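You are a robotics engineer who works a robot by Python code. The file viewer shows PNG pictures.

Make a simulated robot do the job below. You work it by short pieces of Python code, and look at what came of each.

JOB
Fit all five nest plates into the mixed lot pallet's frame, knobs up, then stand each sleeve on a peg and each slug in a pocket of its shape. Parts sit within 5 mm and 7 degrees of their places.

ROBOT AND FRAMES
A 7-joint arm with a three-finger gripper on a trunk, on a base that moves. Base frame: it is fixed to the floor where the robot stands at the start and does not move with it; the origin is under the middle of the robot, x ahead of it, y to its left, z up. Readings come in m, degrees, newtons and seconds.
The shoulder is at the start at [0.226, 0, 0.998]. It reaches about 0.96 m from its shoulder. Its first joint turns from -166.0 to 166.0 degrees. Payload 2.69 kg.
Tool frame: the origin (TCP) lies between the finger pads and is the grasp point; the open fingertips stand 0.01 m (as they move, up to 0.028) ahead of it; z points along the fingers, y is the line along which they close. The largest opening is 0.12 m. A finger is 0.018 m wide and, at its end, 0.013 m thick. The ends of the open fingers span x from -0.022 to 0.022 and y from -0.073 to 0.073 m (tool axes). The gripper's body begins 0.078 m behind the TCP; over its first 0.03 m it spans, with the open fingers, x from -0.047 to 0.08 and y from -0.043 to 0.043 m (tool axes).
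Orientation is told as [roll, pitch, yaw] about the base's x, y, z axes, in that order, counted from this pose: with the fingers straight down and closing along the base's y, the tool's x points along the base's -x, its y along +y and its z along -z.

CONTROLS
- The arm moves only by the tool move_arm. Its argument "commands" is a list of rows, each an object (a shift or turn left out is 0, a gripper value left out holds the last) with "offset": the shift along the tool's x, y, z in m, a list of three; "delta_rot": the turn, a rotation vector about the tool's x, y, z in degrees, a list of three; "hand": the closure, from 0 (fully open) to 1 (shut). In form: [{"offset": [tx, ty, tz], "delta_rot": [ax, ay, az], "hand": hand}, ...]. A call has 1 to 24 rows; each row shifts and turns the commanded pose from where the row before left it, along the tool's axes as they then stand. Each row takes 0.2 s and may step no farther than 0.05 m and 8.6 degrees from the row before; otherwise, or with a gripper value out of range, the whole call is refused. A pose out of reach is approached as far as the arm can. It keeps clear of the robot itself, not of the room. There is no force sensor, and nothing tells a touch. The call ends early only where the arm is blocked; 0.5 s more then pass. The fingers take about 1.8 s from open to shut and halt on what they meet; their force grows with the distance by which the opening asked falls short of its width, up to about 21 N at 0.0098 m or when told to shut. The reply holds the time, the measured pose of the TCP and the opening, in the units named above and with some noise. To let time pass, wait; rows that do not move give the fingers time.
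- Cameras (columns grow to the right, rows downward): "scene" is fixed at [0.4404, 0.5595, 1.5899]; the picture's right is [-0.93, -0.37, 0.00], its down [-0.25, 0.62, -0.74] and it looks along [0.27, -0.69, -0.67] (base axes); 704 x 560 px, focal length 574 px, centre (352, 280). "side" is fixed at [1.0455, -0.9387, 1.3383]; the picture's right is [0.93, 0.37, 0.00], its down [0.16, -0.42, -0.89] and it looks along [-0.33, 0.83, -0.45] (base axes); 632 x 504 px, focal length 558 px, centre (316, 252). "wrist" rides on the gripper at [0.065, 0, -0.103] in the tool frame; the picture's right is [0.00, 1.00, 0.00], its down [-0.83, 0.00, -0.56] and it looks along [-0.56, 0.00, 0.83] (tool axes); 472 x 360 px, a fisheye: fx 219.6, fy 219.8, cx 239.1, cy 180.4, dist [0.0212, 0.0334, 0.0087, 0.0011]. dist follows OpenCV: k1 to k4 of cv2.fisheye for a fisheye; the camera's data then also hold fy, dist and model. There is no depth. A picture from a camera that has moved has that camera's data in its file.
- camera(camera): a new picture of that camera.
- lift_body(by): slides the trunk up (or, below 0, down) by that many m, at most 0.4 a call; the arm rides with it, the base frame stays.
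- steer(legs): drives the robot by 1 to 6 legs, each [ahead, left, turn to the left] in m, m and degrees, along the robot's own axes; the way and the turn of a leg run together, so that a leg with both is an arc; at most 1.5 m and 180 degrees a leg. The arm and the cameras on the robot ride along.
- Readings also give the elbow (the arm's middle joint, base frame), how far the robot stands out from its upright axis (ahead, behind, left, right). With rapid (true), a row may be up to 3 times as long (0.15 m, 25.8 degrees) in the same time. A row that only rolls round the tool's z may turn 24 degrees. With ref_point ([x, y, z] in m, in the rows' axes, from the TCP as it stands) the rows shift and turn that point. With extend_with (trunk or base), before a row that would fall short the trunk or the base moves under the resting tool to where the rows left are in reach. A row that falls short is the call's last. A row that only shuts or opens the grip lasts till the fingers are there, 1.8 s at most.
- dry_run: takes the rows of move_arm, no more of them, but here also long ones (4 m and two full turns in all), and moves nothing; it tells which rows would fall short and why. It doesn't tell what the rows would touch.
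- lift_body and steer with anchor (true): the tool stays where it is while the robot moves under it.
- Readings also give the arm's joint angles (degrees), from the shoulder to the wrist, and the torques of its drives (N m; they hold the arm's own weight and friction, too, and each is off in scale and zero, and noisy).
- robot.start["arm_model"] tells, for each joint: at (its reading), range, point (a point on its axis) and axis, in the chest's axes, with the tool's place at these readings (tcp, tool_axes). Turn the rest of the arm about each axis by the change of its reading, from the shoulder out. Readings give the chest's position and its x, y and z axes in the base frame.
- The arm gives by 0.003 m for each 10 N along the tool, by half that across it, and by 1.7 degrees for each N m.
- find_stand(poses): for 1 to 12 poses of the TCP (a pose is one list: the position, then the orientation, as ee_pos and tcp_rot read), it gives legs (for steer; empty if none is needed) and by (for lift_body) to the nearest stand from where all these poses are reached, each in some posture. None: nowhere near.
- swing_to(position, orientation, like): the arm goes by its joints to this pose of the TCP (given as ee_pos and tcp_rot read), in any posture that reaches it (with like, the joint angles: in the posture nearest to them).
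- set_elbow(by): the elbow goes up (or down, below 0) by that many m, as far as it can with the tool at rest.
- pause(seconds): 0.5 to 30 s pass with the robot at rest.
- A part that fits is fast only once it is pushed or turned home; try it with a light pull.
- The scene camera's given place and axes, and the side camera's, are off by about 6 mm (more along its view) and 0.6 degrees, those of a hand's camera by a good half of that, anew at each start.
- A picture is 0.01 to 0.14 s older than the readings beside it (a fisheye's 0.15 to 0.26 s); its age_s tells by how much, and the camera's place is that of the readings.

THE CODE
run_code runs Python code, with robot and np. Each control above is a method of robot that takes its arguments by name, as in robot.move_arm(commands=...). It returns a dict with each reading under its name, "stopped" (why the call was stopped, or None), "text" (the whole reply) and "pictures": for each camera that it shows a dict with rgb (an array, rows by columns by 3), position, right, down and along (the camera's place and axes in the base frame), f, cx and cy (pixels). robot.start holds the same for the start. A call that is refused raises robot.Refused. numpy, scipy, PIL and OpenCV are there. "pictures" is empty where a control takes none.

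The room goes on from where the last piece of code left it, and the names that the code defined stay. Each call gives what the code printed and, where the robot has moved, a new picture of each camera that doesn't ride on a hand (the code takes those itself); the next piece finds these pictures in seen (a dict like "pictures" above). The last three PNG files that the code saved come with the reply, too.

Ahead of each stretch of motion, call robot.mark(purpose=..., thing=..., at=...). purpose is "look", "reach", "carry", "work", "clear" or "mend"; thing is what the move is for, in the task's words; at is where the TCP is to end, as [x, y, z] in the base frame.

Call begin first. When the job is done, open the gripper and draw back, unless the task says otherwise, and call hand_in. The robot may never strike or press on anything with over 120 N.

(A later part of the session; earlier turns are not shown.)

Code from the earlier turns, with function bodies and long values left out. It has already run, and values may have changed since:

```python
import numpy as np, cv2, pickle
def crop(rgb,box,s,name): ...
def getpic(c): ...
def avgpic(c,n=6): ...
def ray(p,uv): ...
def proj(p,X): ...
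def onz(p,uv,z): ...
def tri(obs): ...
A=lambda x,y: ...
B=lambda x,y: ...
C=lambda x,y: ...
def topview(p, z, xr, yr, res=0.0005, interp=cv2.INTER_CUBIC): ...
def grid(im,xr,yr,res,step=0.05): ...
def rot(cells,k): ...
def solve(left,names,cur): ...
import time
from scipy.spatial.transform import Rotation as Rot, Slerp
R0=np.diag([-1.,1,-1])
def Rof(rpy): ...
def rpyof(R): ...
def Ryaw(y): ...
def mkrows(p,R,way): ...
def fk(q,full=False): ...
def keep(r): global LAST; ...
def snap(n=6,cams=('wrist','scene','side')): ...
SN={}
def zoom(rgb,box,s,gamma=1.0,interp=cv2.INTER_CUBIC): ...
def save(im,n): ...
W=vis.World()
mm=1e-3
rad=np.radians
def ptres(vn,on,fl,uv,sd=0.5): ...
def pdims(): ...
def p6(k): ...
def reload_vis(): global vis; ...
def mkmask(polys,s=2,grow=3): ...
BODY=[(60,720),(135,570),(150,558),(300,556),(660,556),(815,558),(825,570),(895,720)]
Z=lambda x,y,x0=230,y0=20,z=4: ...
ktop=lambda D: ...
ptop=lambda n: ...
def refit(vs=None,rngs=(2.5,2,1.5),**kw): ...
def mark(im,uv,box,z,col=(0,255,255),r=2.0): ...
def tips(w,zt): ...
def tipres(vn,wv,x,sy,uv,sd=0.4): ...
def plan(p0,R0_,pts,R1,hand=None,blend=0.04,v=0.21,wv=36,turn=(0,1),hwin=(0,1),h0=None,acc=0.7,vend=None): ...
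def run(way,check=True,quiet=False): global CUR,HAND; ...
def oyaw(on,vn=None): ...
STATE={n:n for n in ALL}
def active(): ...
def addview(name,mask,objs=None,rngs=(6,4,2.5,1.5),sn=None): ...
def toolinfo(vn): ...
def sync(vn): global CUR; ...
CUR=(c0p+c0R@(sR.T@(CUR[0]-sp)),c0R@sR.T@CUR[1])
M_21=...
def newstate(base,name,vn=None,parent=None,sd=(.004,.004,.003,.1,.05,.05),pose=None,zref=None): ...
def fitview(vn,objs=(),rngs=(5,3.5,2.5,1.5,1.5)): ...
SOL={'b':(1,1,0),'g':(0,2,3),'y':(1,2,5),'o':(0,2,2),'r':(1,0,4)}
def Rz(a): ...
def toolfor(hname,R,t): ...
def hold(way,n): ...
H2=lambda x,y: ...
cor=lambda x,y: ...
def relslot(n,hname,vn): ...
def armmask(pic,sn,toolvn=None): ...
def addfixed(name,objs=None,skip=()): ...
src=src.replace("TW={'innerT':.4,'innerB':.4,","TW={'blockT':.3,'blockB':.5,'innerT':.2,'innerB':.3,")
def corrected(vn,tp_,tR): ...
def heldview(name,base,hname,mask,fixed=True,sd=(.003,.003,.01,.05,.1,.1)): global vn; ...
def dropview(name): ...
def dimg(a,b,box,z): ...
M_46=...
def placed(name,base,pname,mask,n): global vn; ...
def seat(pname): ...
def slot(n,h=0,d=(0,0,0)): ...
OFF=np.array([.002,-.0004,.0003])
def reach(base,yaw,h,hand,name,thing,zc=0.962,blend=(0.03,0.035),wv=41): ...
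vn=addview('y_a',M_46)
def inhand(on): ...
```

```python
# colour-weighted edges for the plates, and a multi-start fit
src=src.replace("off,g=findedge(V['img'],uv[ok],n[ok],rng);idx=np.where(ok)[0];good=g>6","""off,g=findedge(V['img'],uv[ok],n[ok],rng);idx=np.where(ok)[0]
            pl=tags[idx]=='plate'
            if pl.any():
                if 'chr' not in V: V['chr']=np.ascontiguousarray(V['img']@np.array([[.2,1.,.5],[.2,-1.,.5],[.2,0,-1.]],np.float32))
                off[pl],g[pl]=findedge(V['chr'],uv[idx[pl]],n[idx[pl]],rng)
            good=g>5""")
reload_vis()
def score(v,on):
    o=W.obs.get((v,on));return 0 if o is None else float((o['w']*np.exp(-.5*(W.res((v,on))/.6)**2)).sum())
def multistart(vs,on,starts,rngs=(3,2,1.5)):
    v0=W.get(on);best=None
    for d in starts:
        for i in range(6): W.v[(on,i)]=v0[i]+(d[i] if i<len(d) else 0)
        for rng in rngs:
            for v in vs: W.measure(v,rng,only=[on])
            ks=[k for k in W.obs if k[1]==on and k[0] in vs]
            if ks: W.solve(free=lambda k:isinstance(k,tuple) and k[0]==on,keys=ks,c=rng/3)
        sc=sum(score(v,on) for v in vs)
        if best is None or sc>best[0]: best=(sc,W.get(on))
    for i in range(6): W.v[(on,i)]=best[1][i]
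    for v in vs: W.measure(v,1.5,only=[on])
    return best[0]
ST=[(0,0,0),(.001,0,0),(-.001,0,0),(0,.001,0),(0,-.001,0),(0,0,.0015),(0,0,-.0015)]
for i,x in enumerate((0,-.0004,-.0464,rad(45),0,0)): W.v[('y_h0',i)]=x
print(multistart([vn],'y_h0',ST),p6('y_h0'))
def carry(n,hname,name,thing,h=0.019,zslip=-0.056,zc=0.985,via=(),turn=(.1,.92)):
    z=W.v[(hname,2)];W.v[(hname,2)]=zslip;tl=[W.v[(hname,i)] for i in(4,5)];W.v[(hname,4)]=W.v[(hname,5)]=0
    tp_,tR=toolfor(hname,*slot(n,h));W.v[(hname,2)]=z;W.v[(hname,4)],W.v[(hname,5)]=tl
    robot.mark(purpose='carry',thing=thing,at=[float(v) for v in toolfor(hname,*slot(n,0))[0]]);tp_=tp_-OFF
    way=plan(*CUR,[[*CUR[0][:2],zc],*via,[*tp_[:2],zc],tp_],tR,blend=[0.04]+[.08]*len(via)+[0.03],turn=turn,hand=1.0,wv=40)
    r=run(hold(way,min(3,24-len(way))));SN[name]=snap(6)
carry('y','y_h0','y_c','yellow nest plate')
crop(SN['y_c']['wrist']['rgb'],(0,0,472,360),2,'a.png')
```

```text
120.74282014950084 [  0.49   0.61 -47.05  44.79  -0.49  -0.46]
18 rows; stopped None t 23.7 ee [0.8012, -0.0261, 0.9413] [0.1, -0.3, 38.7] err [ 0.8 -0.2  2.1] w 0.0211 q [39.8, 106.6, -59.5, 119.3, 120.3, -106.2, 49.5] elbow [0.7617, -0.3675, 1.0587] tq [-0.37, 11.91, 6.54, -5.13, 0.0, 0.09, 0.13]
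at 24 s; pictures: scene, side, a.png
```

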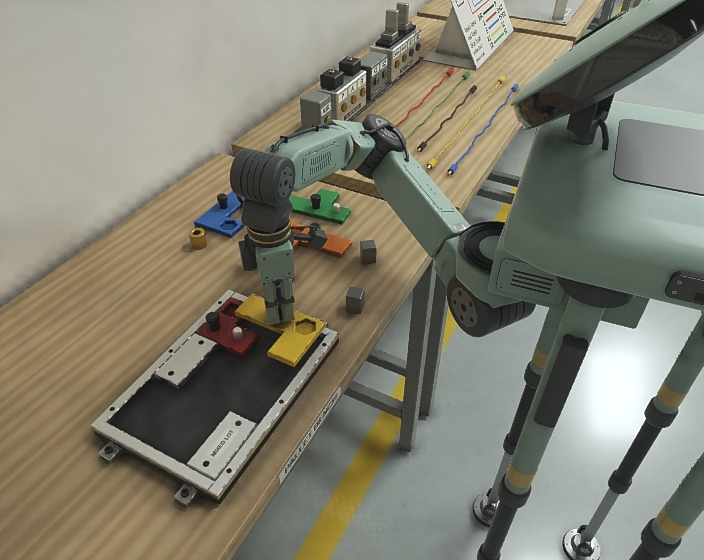

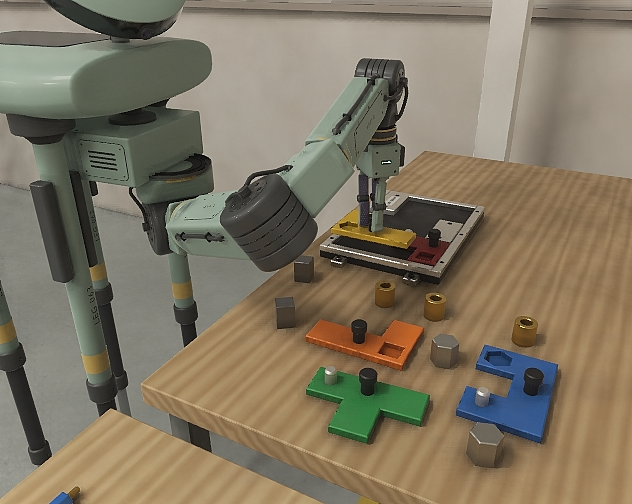

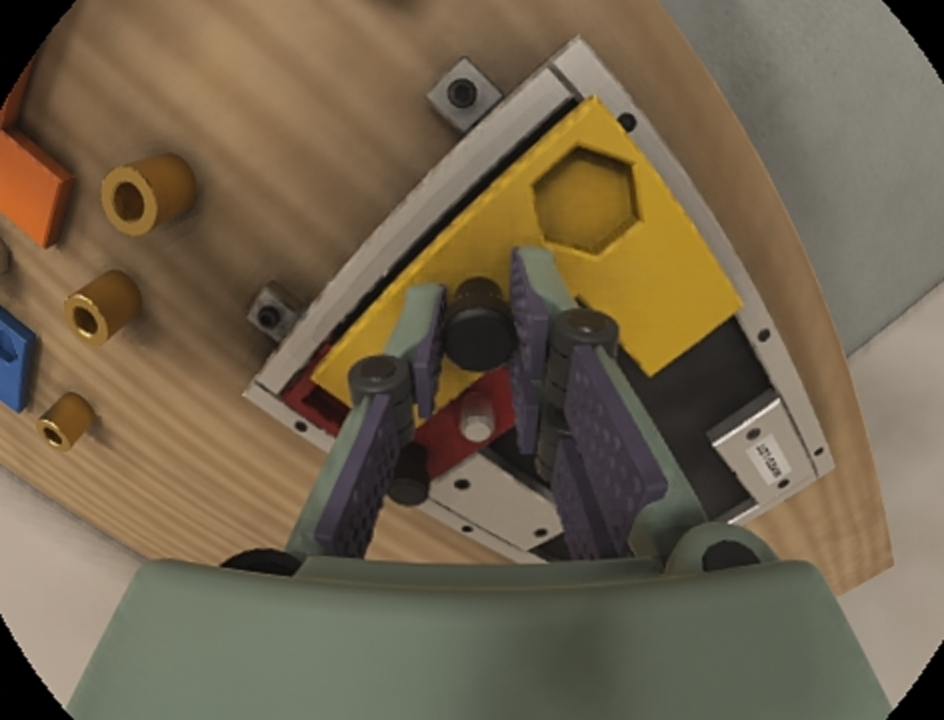

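```python
def heldview(name,base,hname,mask,fixed=True,sd=(.002,.002,.005,.05,.05,.05),zs=()):
    global vn
    prev=vn;old=STATE[base];newstate(base,hname,prev,'hand',sd=sd);vn='w'+name
    W.view(vn,'wrist',SN[name]['wrist'],active(),mask)
    W.views[vn]['skip']={hname};fitview(vn,rngs=(5,3,2,1.5));W.views[vn]['skip']=set()
    vs=[vn]
    multistart(vs,hname,ST+[(0,0,z) for z in zs])
    if fixed:
        vs+=addfixed(name,skip=[o for o in active() if o!=hname and W.objs[o]['parent']!='F' and o!='F'])
        multistart(vs,hname,ST)
    for rng in(2,1.5):
        for v in vs:W.measure(v,rng)
        W.solve(free=lambda k:isinstance(k,tuple) and k[0] in(vn,hname),keys=[k for k in W.obs if k[0]==vn or k[1]==hname],c=rng/3)
    W.stats(vs);toolinfo(vn);print('in hand before',p6(old),'now',p6(hname))
heldview('y_c','y0','y_h1',M_21);relslot('y','y_h1',vn)
refit(vs=[vn,'scene_y_c','side_y_c','wy_a'],rngs=(1.5,));pdims();toolinfo(vn);relslot('y','y_h1',vn);relslot('r','r1',vn);print(p6('y_h1'))
save(W.draw(vn,(100,0,440,290),3.8),'a.png');save(W.draw('scene_y_c',(190,280,345,385),8),'b.png');save(W.draw('side_y_c',(315,195,455,290),9),'c.png')
```

```text
wy_c r1:105/0.22 o0:28/0.34 b0:27/0.31 y_h1:202/0.15 sl1:53/0.18 sl2:57/0.19 sl3:61/0.25 F:546/0.19
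scene_y_c r1:130/0.27 y_h1:112/0.19 F:520/0.11
side_y_c r1:93/0.26 y_h1:66/0.14 F:339/0.15
tool [801.3 -25.8 940.7] [ 0.04 -0.12 38.94] vs CUR [0.9 0.  1.5] [ 0.04 -0.12  0.06]
in hand before [  0.49   0.61 -47.05  44.79  -0.49  -0.46] now [ -0.17  -0.26 -46.45  45.06   0.13  -0.51]
rel slot (frame axes) mm [-0.99 -0.69 29.76] rot [ 0.57 -0.32  0.32]
p=50.00(0.05) g=0.69(0.05) tp=10.93(0.12) rb=1.50(0.15) hr=10.98(0.05) hz0=17.20(0.25) hz1=29.92(0.21) hrb=2.04(0.36) sr=8.28(0.06) pr=7.71(0.06) ph=20.32(0.40) prb=3.53(0.67) hexp=33.54(0.13) sqp=30.21(0.09) pd=5.00(0.00) slr=15.84(0.05) slh=32.87(0.15) srb=0.10(0.19) sli=8.47(0.12) hexs=31.53(0.18) hexh=34.86(0.24) sqs=27.67(0.17) sqh=38.38(0.23) grb=0.60(0.27) e=0.95(0.08) eb=0.51(0.08) ww=15.32(0.10) wh=9.42(0.09) frb=0.43(0.20) bx=108.43(0.11) by=130.08(0.14) br=3.63(0.04) br2=4.60(0.06) bh=1.46(0.11) bb=37.03(0.09) zt=848.03(0.76) fb=14.85(0.15) a_y=0.33(0.75) a_b=-0.44(2.34) a_o=0.16(0.70) a_r=0.36(0.32) bo=0.00(1.00) bo2=0.00(1.00) fw=60.37(0.22) fz=9.99(0.66) fx=0.42(0.11) ft=-0.06(0.18) bkh=11.11(0.10) mat=1.51(0.18) {'scene': np.float64(0.13), 'side': np.float64(0.17), 'wrist': np.float64(0.13)}
tool [801.3 -25.9 940.8] [ 0.02 -0.15 38.94] vs CUR [ 0.9 -0.1  1.7] [ 0.02 -0.15  0.06]
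rel slot (frame axes) mm [-0.9  -0.54 29.86] rot [ 0.52 -0.31  0.31]
rel slot (frame axes) mm [0.38 0.16 0.01] rot [ 0.   -0.   -0.18]
[ -0.16  -0.29 -46.57  45.06   0.13  -0.43]
at 24 s; pictures: a.png, b.png, c.png
```

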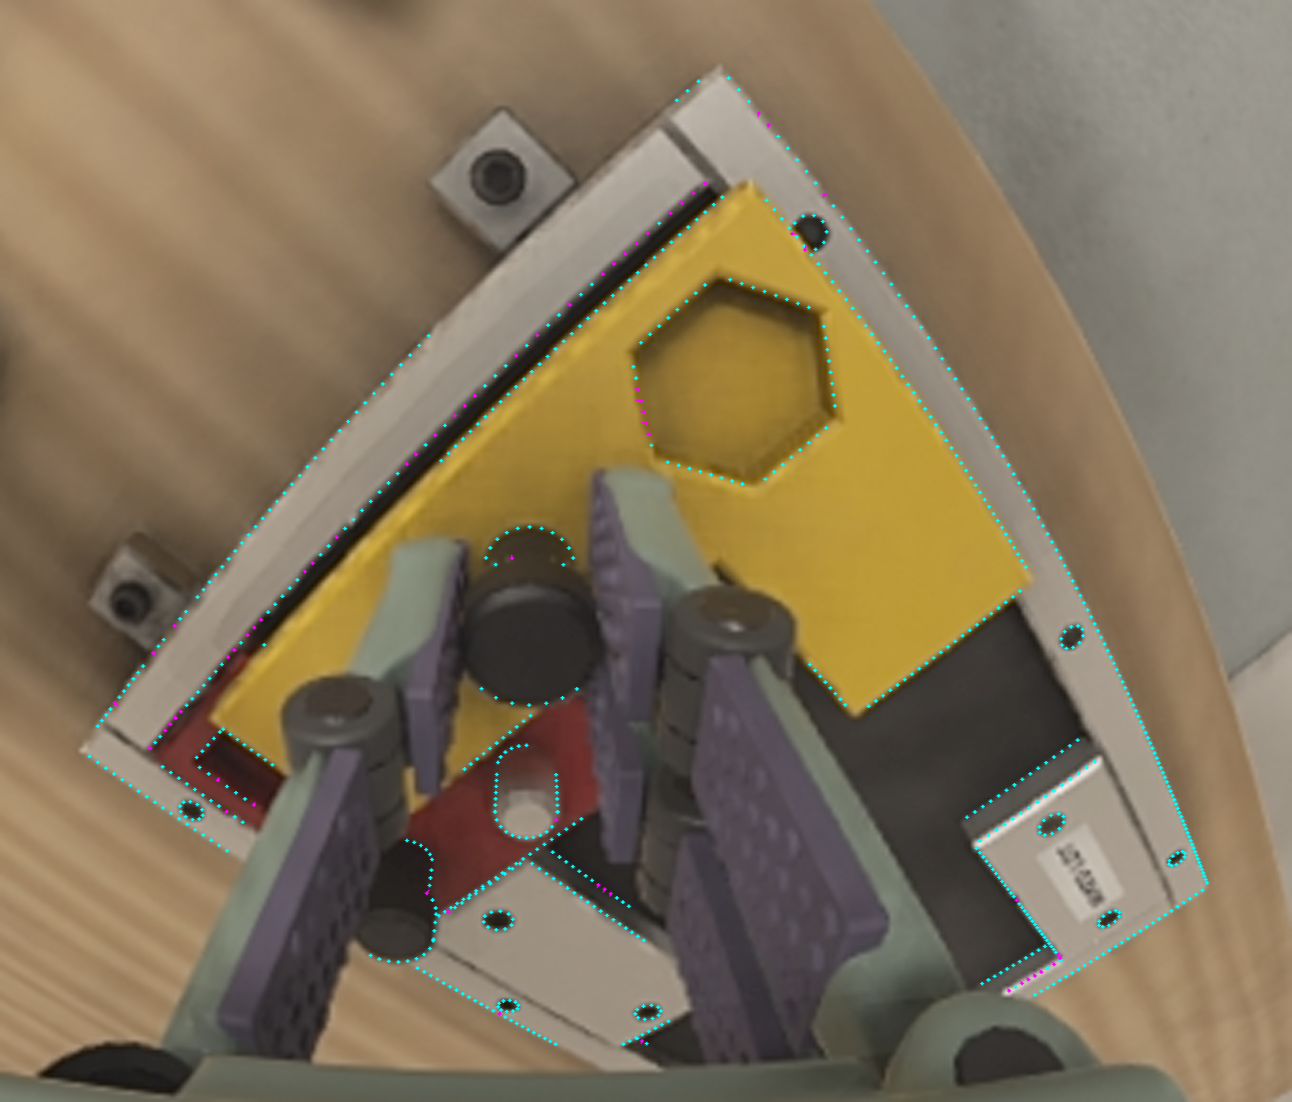

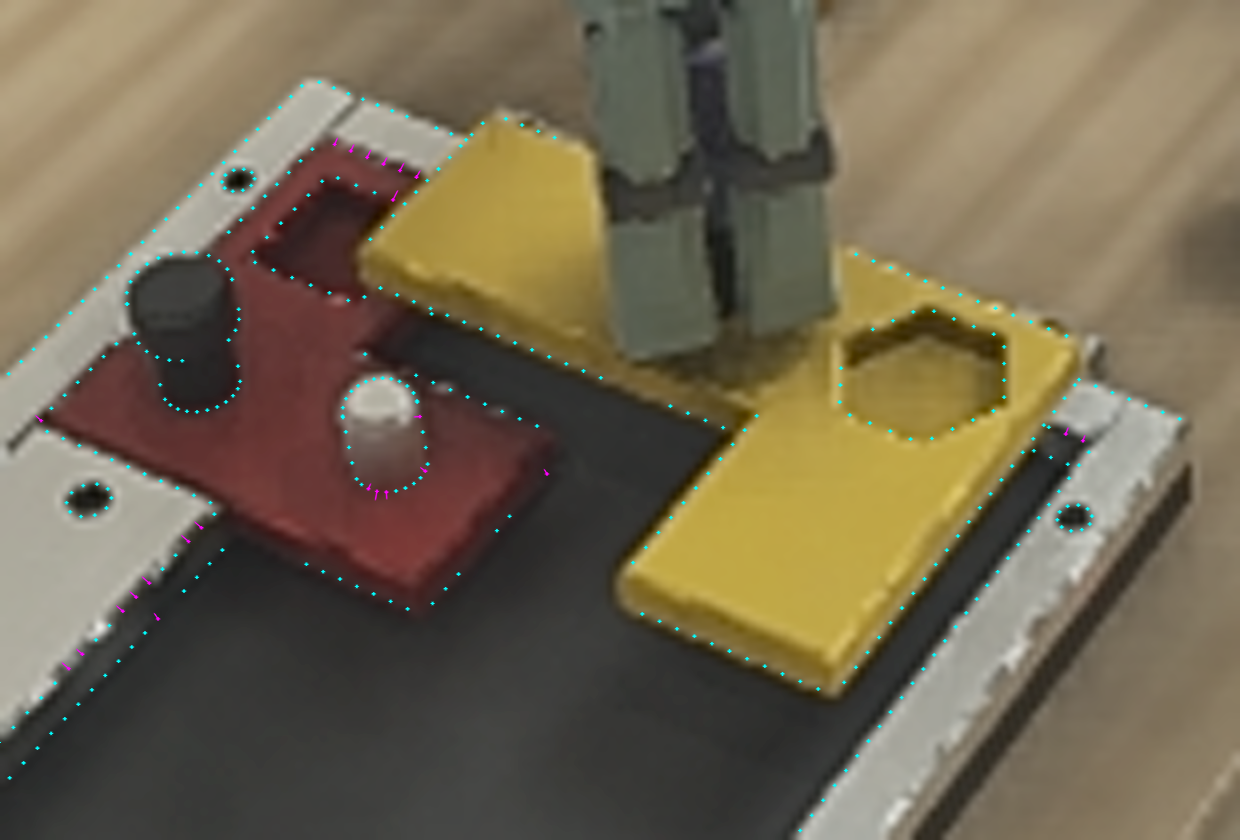

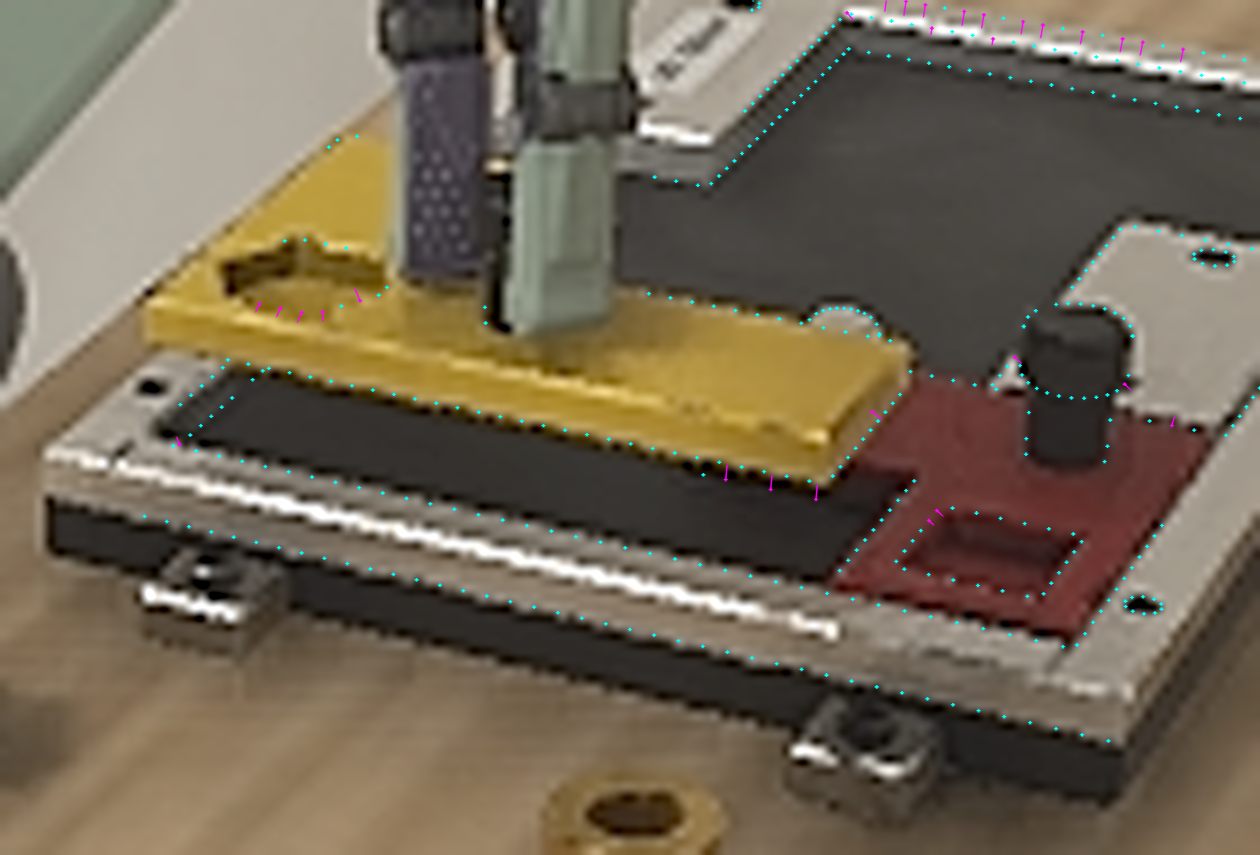

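```python
def descend(d,yawerr,name,press=0.0004,v=0.035,hand=1.0,first=0.4):
    # d: world error of the held part (actual - wanted)
    p0,Rr=CUR;R1=Rz(-yawerr)@Rr;dz=d[2]+press;n=max(2,int(np.ceil(dz/v/0.2)));way=[]
    for k in range(1,n+1):
        u=k/n;f=min(1,u/first);s=1-(1-u)**1.35
        way.append((p0-np.array([d[0]*f,d[1]*f,dz*s]),Rz(-yawerr*f)@Rr,hand))
    way+=[(way[-1][0],way[-1][1],hand)]*2
    r=run(way);SN[name]=snap(6)
def insert(n,hname,name,aim=(0,0,0),**kw):
    d,e=relslot(n,hname,vn);F=W.objRT('F')[0];d=d-np.array([aim[0],aim[1],0])*1e-3
    descend(F@d,e[2]-aim[2],name,**kw)
insert('y','y_h1','y_d',aim=(0,-0.1,0))
heldview('y_d','y0','y_h2',M_21);relslot('y','y_h2',vn)
save(W.draw(vn,(100,0,440,290),3.8),'a.png')
```

```text
rel slot (frame axes) mm [-0.9  -0.54 29.86] rot [ 0.52 -0.31  0.31]
7 rows; stopped None t 25.2 ee [0.8051, -0.0244, 0.9102] [0.0, -0.2, 38.2] err [3.7 1.1 1.3] w 0.0211 q [40.3, 104.8, -63.0, 122.1, 117.4, -103.6, 50.1] elbow [0.7596, -0.3665, 1.0452] tq [-0.89, 12.14, 6.11, -4.87, -0.08, 0.18, 0.15]
wy_d r1:119/0.32 o0:16/0.57 y_h2:219/0.13 sl1:49/0.14 sl2:59/0.12 sl3:61/0.19 F:502/0.28
scene_y_d r1:131/0.22 y_h2:76/0.44 F:551/0.11
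side_y_d r1:111/0.26 y_h2:36/0.26 F:309/0.16
tool [803.6 -24.9 911.1] [-0.02  0.11 38.4 ] vs CUR [2.2 0.7 2.2] [-0.02  0.11 -0.18]
in hand before [ -0.16  -0.29 -46.57  45.06   0.13  -0.43] now [  0.64   0.65 -46.7   45.06  -0.64   1.03]
rel slot (frame axes) mm [1.   1.82 0.01] rot [-1.28  0.35 -0.23]
at 25 s; pictures: scene, side, a.png
```

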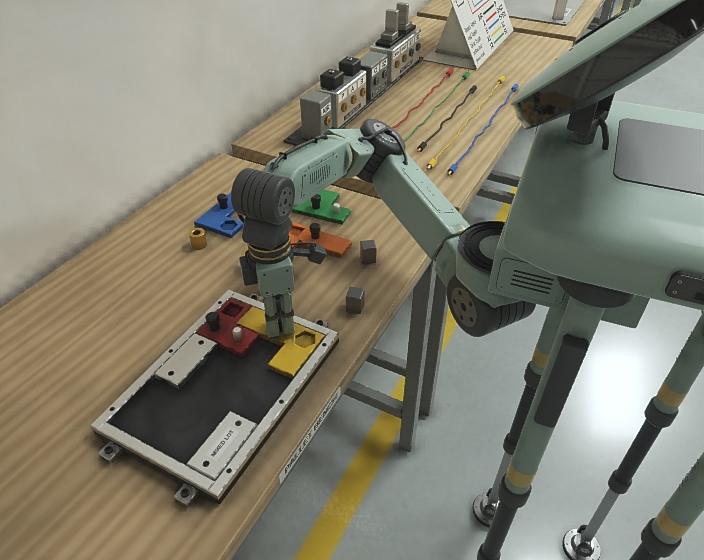

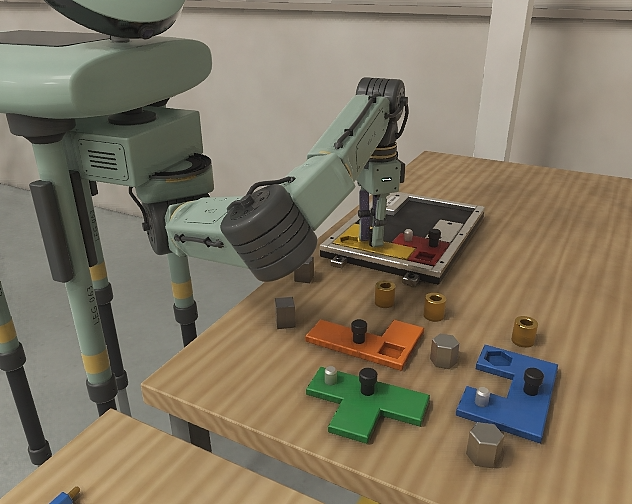

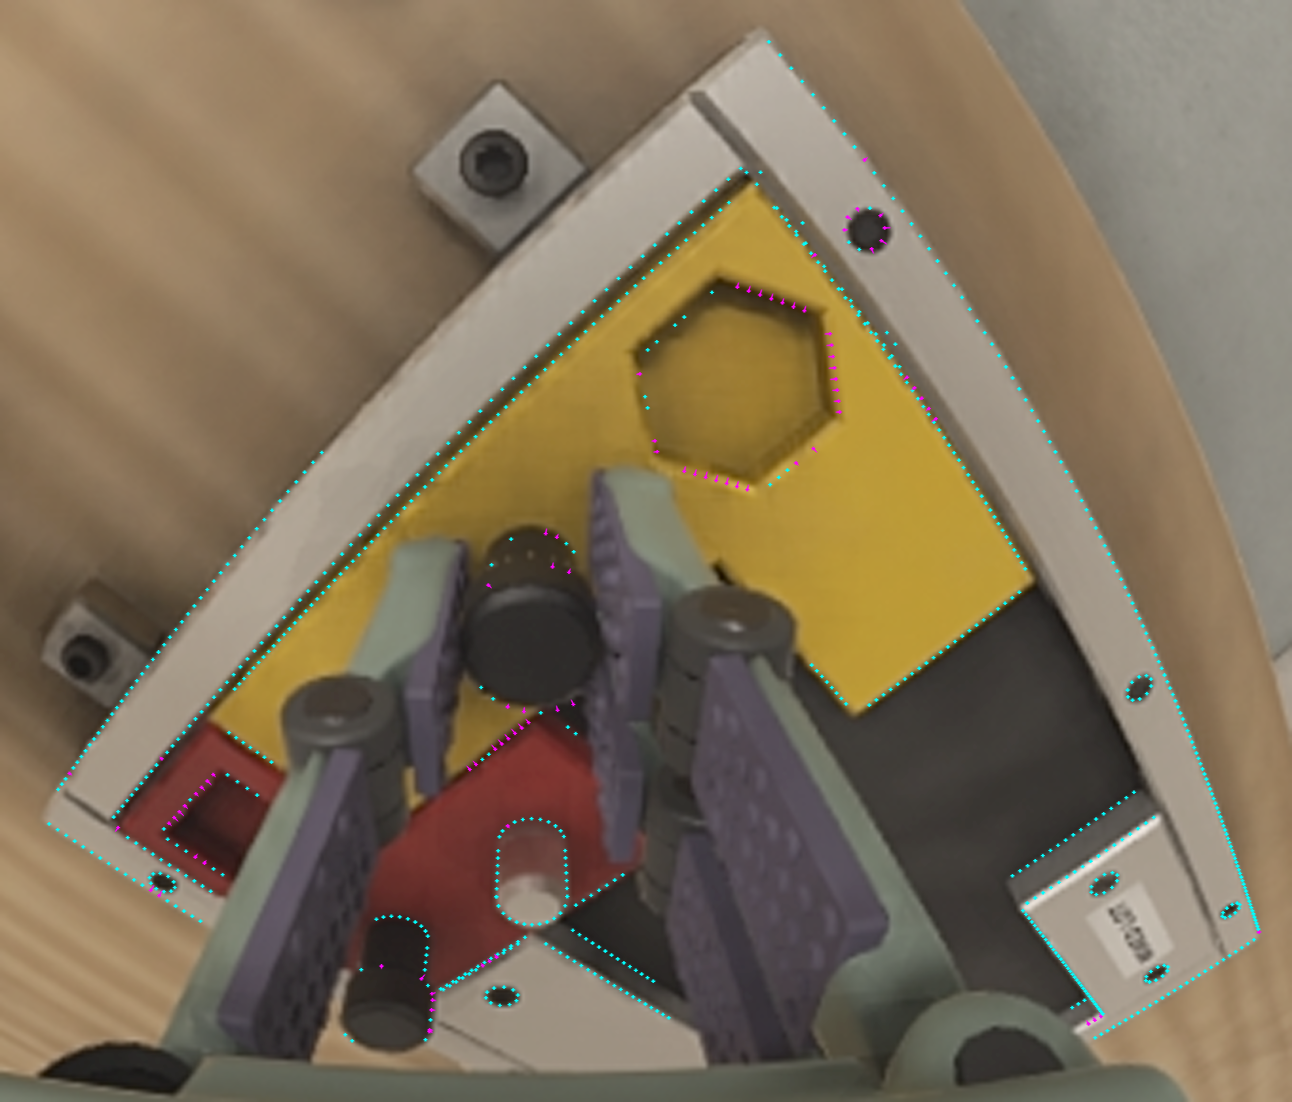

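```python
src=src.replace("def findedge(img,uv,n,rng):","def findedge(img,uv,n,rng,pol=None):").replace("M=np.linalg.norm(G,axis=2)","M=np.linalg.norm(G,axis=2) if pol is None else np.maximum(G@np.array(pol),0)")
a=src.index("            pl=tags[idx]=='plate'");b=src.index("            good=g>5")
src=src[:a]+'''            pl=tags[idx]=='plate'
            if pl.any(): off[pl],g[pl]=findedge(V['img'],uv[idx[pl]],n[idx[pl]],rng,POL[s.objs[on]['t']])
            pl=np.isin(tags[idx],['pocket','head','stem','bolt','bore'])
            if pl.any(): off[pl],g[pl]=findedge(V['img'],uv[idx[pl]],n[idx[pl]],rng,[.6,.6,.6])
'''+src[b:]
src+="\nPOL={'r':[-1.,.55,.45],'y':[-.35,-.65,1.],'o':[-1.,.15,.85],'g':[.8,-1.,.2],'b':[.9,.1,-1.]}\n"
src=src.replace("            if not ok.any(): continue\n","            if not ok.any(): continue\n            if s.objs[on].get('top'):\n                R_,t_=s.objRT(on,vn);ok&=~((tags=='plate')&((X-t_)@R_[:,2]<.005))\n")
reload_vis();W.objs['r1']['top']=True
dropview('y_d')
robot.mark(purpose='clear',thing='yellow nest plate',at=[float(CUR[0][0]),float(CUR[0][1]),0.96])
r=run([(CUR[0],CUR[1],0.62)]);SN['y_o']=snap(6)
def placed(name,base,pname,mask,n):
    global vn
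    newstate(base,pname,None,'F',sd=(.003,.003,.002,.05,.02,.02),pose=slot(n));W.objs[pname]['top']=True
    vn='w'+name;W.view(vn,'wrist',SN[name]['wrist'],active(),mask)
    W.views[vn]['skip']={pname};fitview(vn,rngs=(5,3,2,1.5));W.views[vn]['skip']=set()
    fv=addfixed(name,skip=[o for o in active() if o!='F' and W.objs[o]['parent']!='F'])
    multistart(fv+[vn],pname,ST)
    for rng in(1.5,1.5):
        for v in fv+[vn]:W.measure(v,rng)
        W.solve(free=lambda k:isinstance(k,tuple) and k[0] in(vn,pname),keys=[k for k in W.obs if k[0]==vn or k[1]==pname],c=rng/3)
    W.stats(fv+[vn]);toolinfo(vn);relslot(n,pname,vn)
placed('y_o','y0','y1',M_46,'y')
save(W.draw(vn,(100,0,440,290),3.8),'a.png')
```

```text
1 rows; stopped None t 26.0 ee [0.8051, -0.0244, 0.9102] [0.0, -0.1, 38.2] err [3.7 1.1 1.3] w 0.0454 q [40.2, 104.9, -63.0, 122.1, 117.4, -103.6, 50.1] elbow [0.7596, -0.3665, 1.0452] tq [0.22, 10.54, 6.59, -4.5, -0.07, 0.15, 0.1]
scene_y_o r1:113/0.23 y1:51/0.18 F:551/0.11
side_y_o r1:103/0.22 y1:38/0.21 F:298/0.16
wy_o r1:113/0.26 o0:16/0.63 y1:180/0.14 sl1:49/0.15 sl2:59/0.12 sl3:60/0.25 F:495/0.25
tool [803.6 -24.8 910.9] [-0.12  0.06 38.43] vs CUR [2.2 0.8 2. ] [-0.12  0.06 -0.15]
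rel slot (frame axes) mm [ 1.    0.38 -0.18] rot [-0.09  0.07 -0.35]
at 26 s; pictures: scene, side, a.png
```

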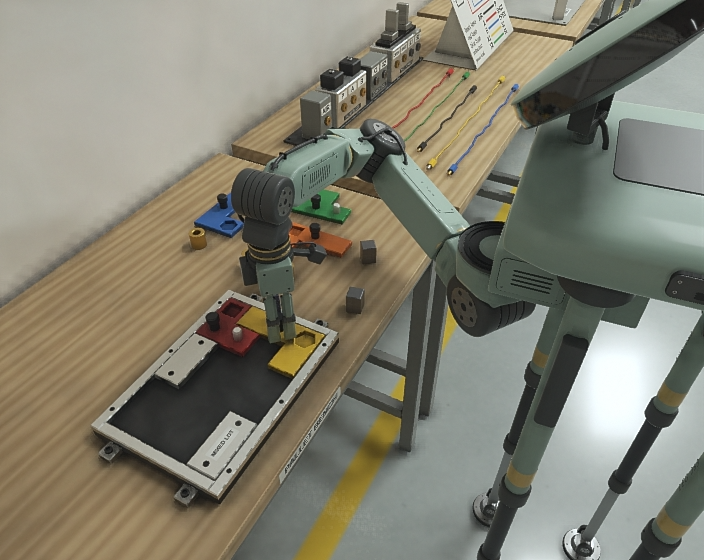

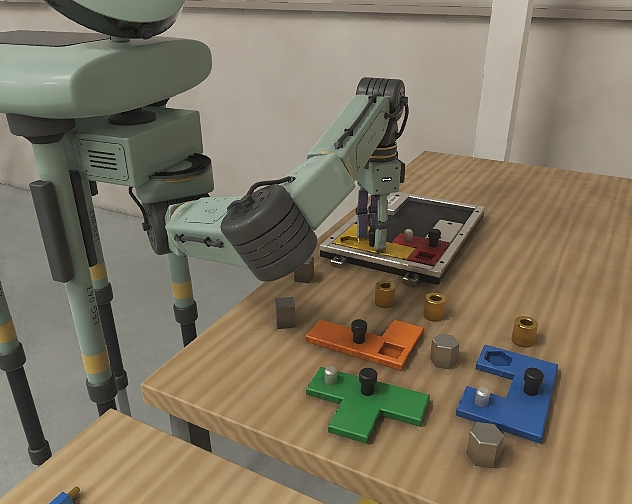

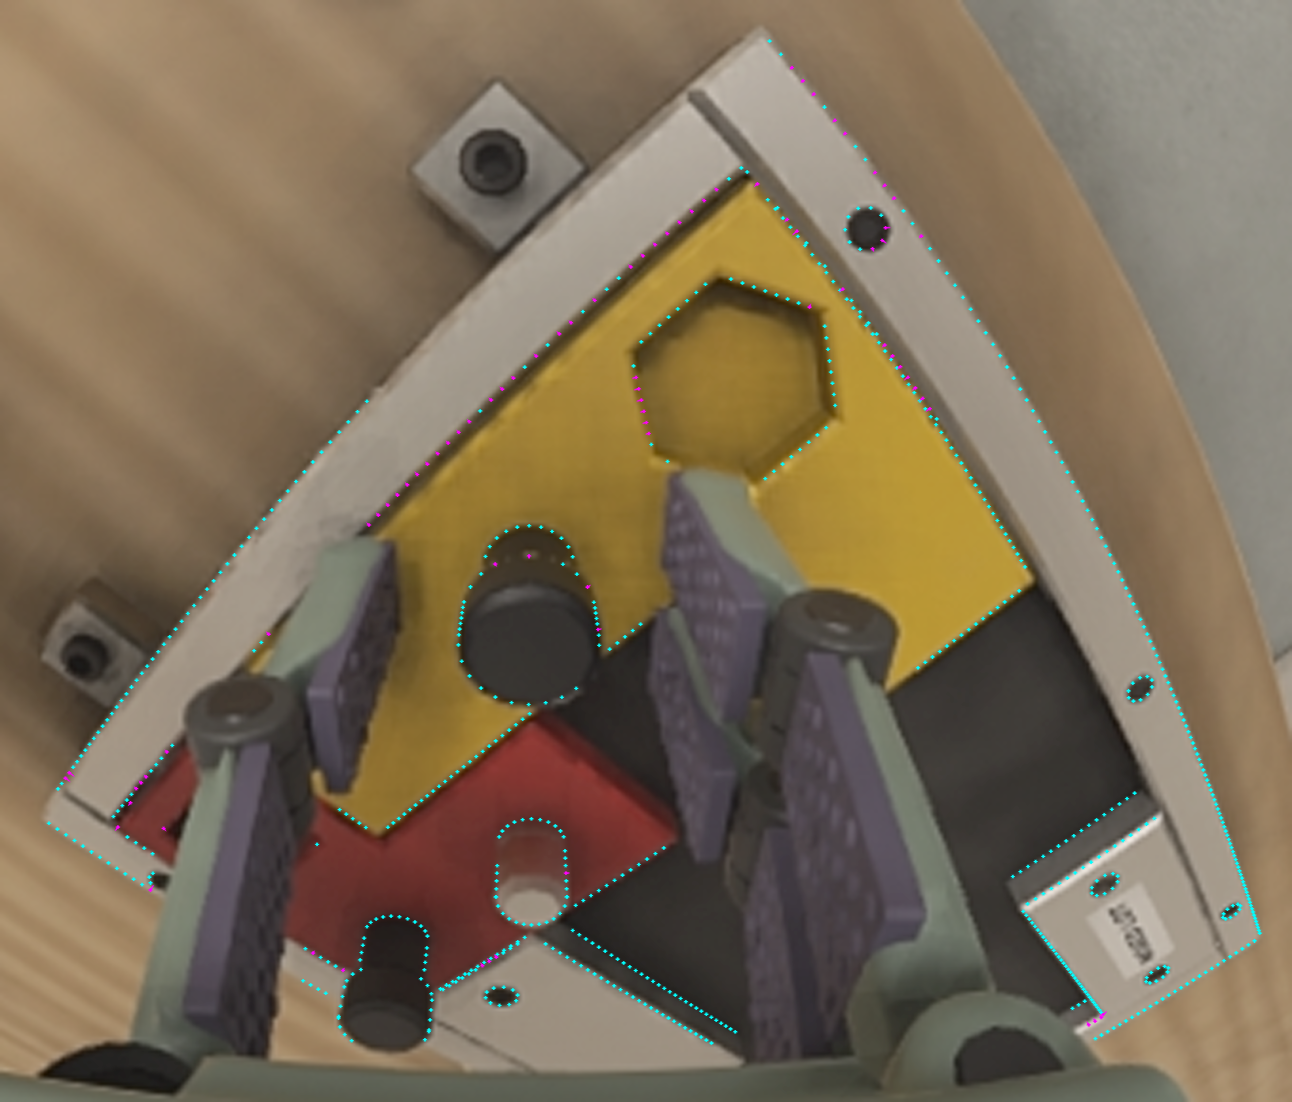

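```python
seat('y1')
t0=time.time();refit(rngs=(1.5,));print(time.time()-t0);pdims();relslot('r','r1',vn);relslot('y','y1',vn);print(p6('g0'),p6('F'),p6('wrist'))
OFF=np.array([.0012,-.0004,.0012])
r=reach('g0',oyaw('g0'),0.045,0.62,'g_a','green nest plate')
vn=addview('g_a',M_46);W.stats([vn]);toolinfo(vn);inhand('g0')
save(W.draw(vn,(0,0,472,290),3),'a.png')
```

```text
6.853346586227417
p=50.01(0.05) g=0.83(0.05) tp=10.59(0.12) rb=1.40(0.15) hr=11.02(0.05) hz0=16.83(0.25) hz1=29.99(0.20) hrb=2.28(0.35) sr=8.33(0.06) pr=7.73(0.06) ph=20.32(0.39) prb=3.46(0.66) hexp=33.45(0.11) sqp=30.21(0.10) pd=5.00(0.00) slr=15.88(0.05) slh=32.30(0.15) srb=-0.48(0.18) sli=8.49(0.10) hexs=31.49(0.17) hexh=34.15(0.24) sqs=27.46(0.17) sqh=37.83(0.23) grb=-0.05(0.27) e=1.02(0.07) eb=0.52(0.07) ww=15.16(0.09) wh=9.54(0.09) frb=0.38(0.19) bx=108.41(0.11) by=130.02(0.13) br=3.62(0.04) br2=4.60(0.05) bh=1.42(0.10) bb=37.02(0.08) zt=848.43(0.76) fb=14.32(0.15) a_y=0.61(0.63) a_b=-0.44(2.35) a_o=0.14(0.69) a_r=0.42(0.35) bo=0.00(1.00) bo2=0.00(1.00) fw=60.39(0.22) fz=10.00(0.66) fx=0.42(0.11) ft=-0.02(0.17) bkh=11.18(0.10) mat=1.77(0.16) {'scene': np.float64(0.14), 'side': np.float64(0.16), 'wrist': np.float64(0.09)}
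rel slot (frame axes) mm [ 0.28  0.22 -0.01] rot [-0.03  0.02 -0.12]
rel slot (frame axes) mm [1.01 0.46 0.02] rot [-0.    0.01 -0.31]
[ 905.8  -401.63    0.     -1.11    0.      0.  ] [841.06  95.65   0.    -6.31   0.     0.  ] [ 2.3  -0.64 -0.84  0.07 -0.03 -0.08]
16 rows; stopped None t 29.3 ee [0.9067, -0.4028, 0.8927] [0.1, 0.1, -1.4] err [ 2.1 -1.6  0.5] w 0.0454 q [80.2, 105.0, -74.8, 99.1, 107.7, -102.1, 23.9] elbow [0.5699, -0.5056, 1.0423] tq [0.06, 14.96, 7.9, -2.75, 0.03, 0.17, 0.07]
wg_a g0:263/0.19 o0:249/0.18 b0:43/0.18 sl1:16/0.15 sl2:45/0.15 hex1:20/0.13 hex2:27/0.16
tool [ 906.5 -402.9  892.4] [ 0.04  0.05 -1.26] vs CUR [ 1.9 -1.7  0.1] [ 0.04  0.05 -0.15]
g0 under hand [ -0.73   1.25 -43.94] [-0.04 -0.05  0.15]
at 29 s; pictures: scene, side, a.png
```

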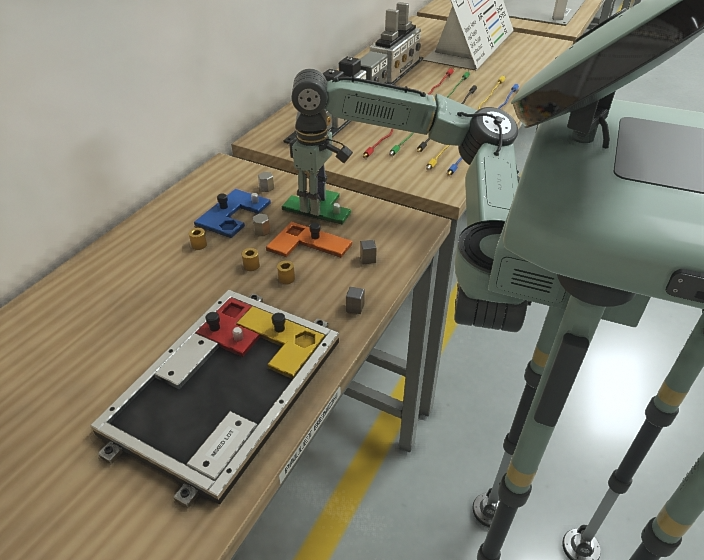

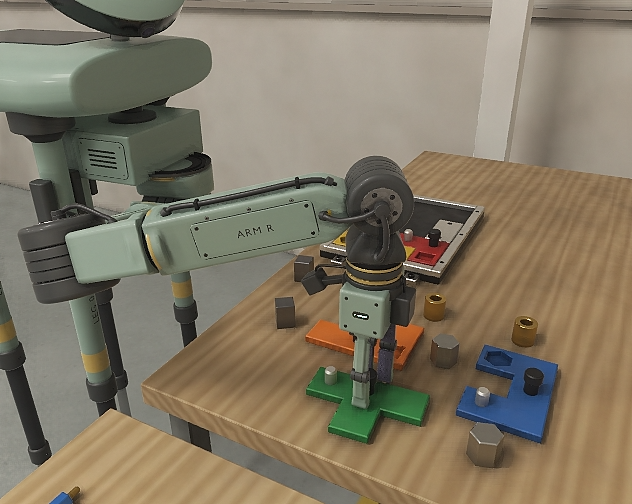

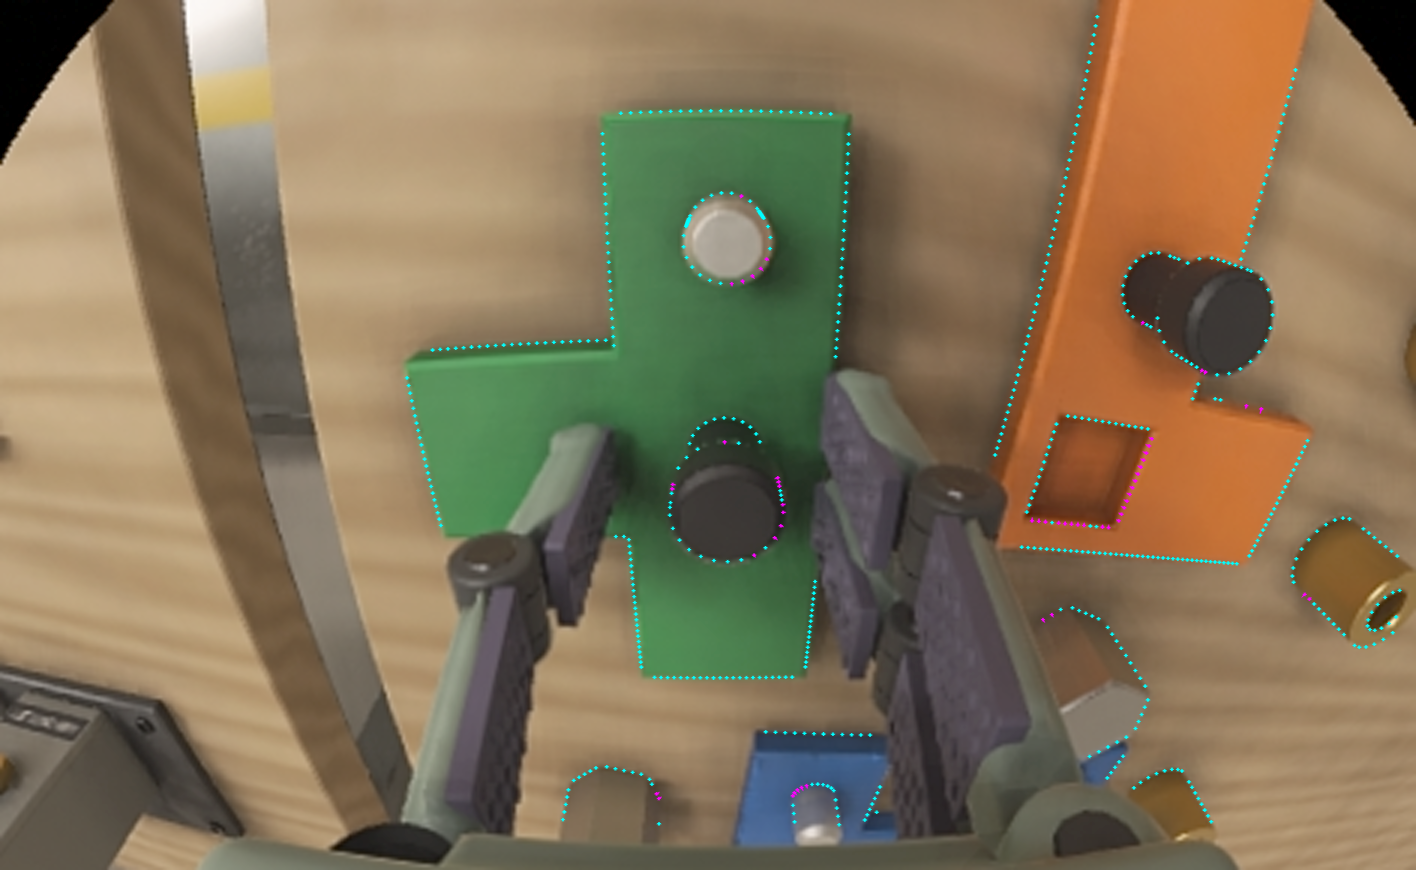

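```python
def grasp(name,base,hname,mask):
    r=run([(CUR[0],CUR[1],1.0)]*2);SN[name]=snap(6)
    global vn
    prev=vn;newstate(base,hname,prev,'hand',sd=(.002,.002,.0005,.05,.01,.01))
    W.v[(hname,0)]=W.m[(hname,0)]=-.0001;W.v[(hname,1)]=W.m[(hname,1)]=-.0003
    vn='w'+name;W.view(vn,'wrist',SN[name]['wrist'],active(),mask)
    W.views[vn]['skip']={hname};fitview(vn,rngs=(4,3,2,1.5));W.views[vn]['skip']=set()
    multistart([vn],hname,ST[:5]);W.stats([vn]);print('in hand',p6(hname))
grasp('g_g','g0','g_h0',M_21)
save(W.draw(vn,(100,0,400,290),3),'a.png')
```

```text
2 rows; stopped None t 30.5 ee [0.9066, -0.4027, 0.8929] [0.0, 0.1, -1.6] err [ 2.  -1.5  0.7] w 0.0218 q [80.2, 105.0, -74.7, 99.1, 107.7, -102.1, 24.0] elbow [0.5699, -0.5056, 1.0423] tq [0.24, 15.24, 7.66, -2.89, -0.03, 0.15, 0.0]
wg_g o0:267/0.13 b0:26/0.30 sl1:16/0.17 sl2:45/0.14 hex1:10/0.17 hex2:40/0.22 g_h0:213/0.12
in hand [ -0.93  -0.17 -43.76   0.46  -0.     0.11]
at 31 s; pictures: scene, side, a.png
```

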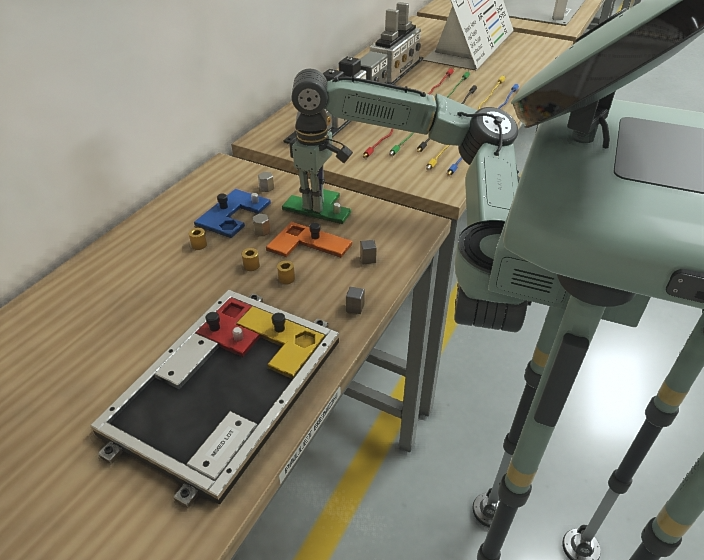

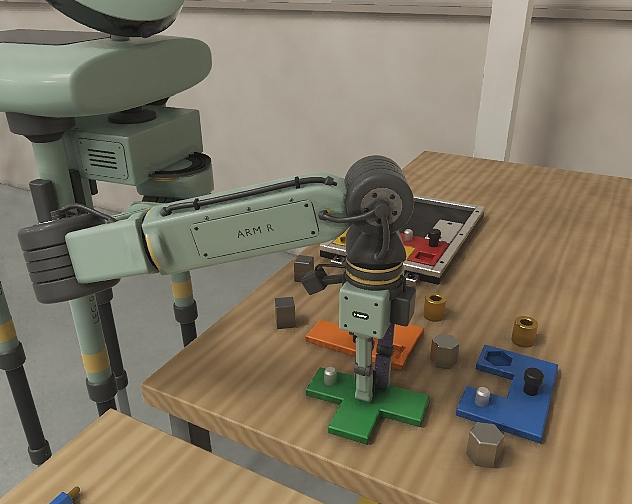

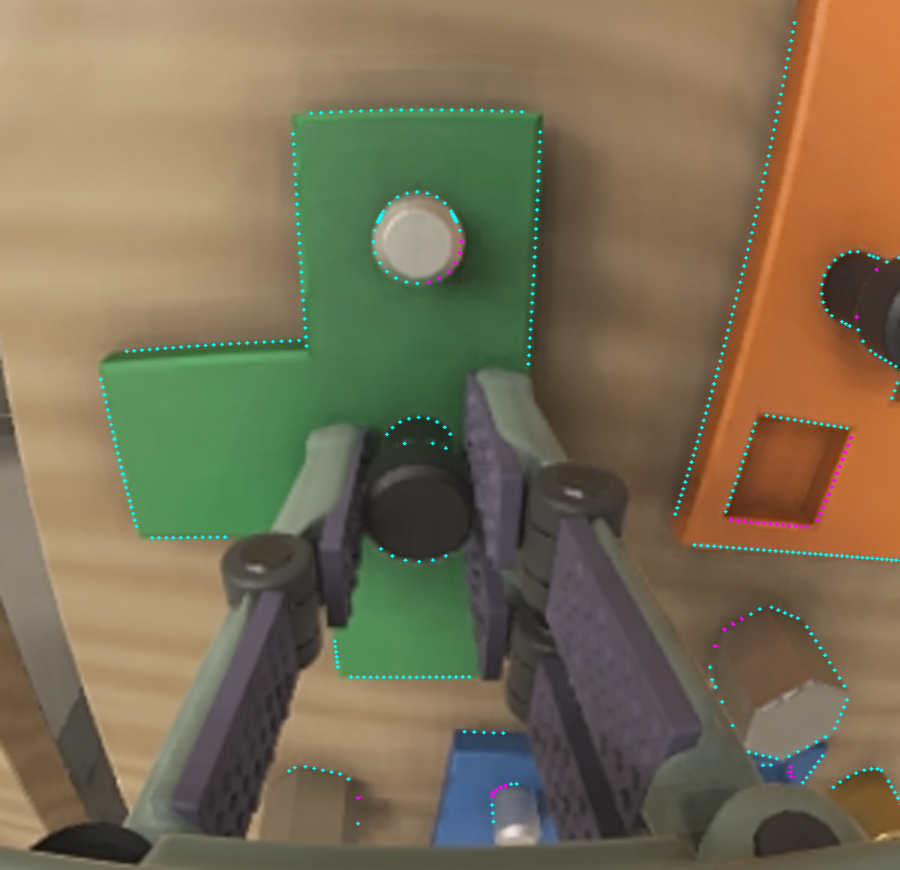

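```python
def carry(n,hname,name,thing,h=0.016,aim=(0,0,0),zc=0.978,via=(),turn=(.1,.92)):
    tl=[W.v[(hname,i)] for i in(4,5)];W.v[(hname,4)]=W.v[(hname,5)]=0
    a=(aim[0]*1e-3,aim[1]*1e-3,aim[2]);tp_,tR=toolfor(hname,*slot(n,h,a));W.v[(hname,4)],W.v[(hname,5)]=tl
    robot.mark(purpose='carry',thing=thing,at=[float(v) for v in toolfor(hname,*slot(n,0))[0]]);tp_=tp_-OFF
    way=plan(*CUR,[[*CUR[0][:2],zc],*via,[*tp_[:2],zc],tp_],tR,blend=[0.035]+[.08]*len(via)+[0.025],turn=turn,hand=1.0,wv=40)
    r=run(hold(way,min(3,24-len(way))));SN[name]=snap(6)
OFF=np.array([.0018,0,.0012])
carry('g','g_h0','g_c','green nest plate',aim=(.55,.2,0))
heldview('g_c','g0','g_h1',M_21,zs=(-.004,-.008,-.011));relslot('g','g_h1',vn)
save(W.draw(vn,(80,0,440,290),3.6),'a.png');save(W.draw('scene_g_c',(170,280,345,420),7),'b.png')
```

```text
20 rows; stopped None t 34.6 ee [0.8162, 0.0741, 0.9255] [-0.1, -0.1, -7.0] err [3.  0.4 2.4] w 0.0218 q [24.8, 112.6, -70.3, 110.0, 118.2, -99.3, 98.0] elbow [0.7929, -0.2801, 1.0867] tq [0.35, 13.0, 7.62, -5.23, -0.13, 0.14, 0.15]
wg_c r1:88/0.18 g_h1:195/0.14 o0:67/0.20 b0:62/0.15 y1:217/0.15 sl2:54/0.16 sl3:56/0.11 hex1:22/0.15 hex2:35/0.16 sq2:11/0.12 F:867/0.24
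scene_g_c g_h1:100/0.25 y1:41/0.22 F:483/0.12
side_g_c r1:108/0.22 g_h1:35/0.15 y1:81/0.23 F:318/0.15
tool [816.2  73.1 925. ] [-0.    0.04 -6.7 ] vs CUR [ 3.  -0.6  1.9] [-0.    0.04  0.06]
in hand before [ -0.93  -0.17 -43.76   0.46  -0.     0.11] now [ -0.96  -0.11 -43.74   0.51  -0.13   0.09]
rel slot (frame axes) mm [ 1.74 -0.24 16.76] rot [-0.13  0.14  0.12]
at 35 s; pictures: scene, side, a.png, b.png
```

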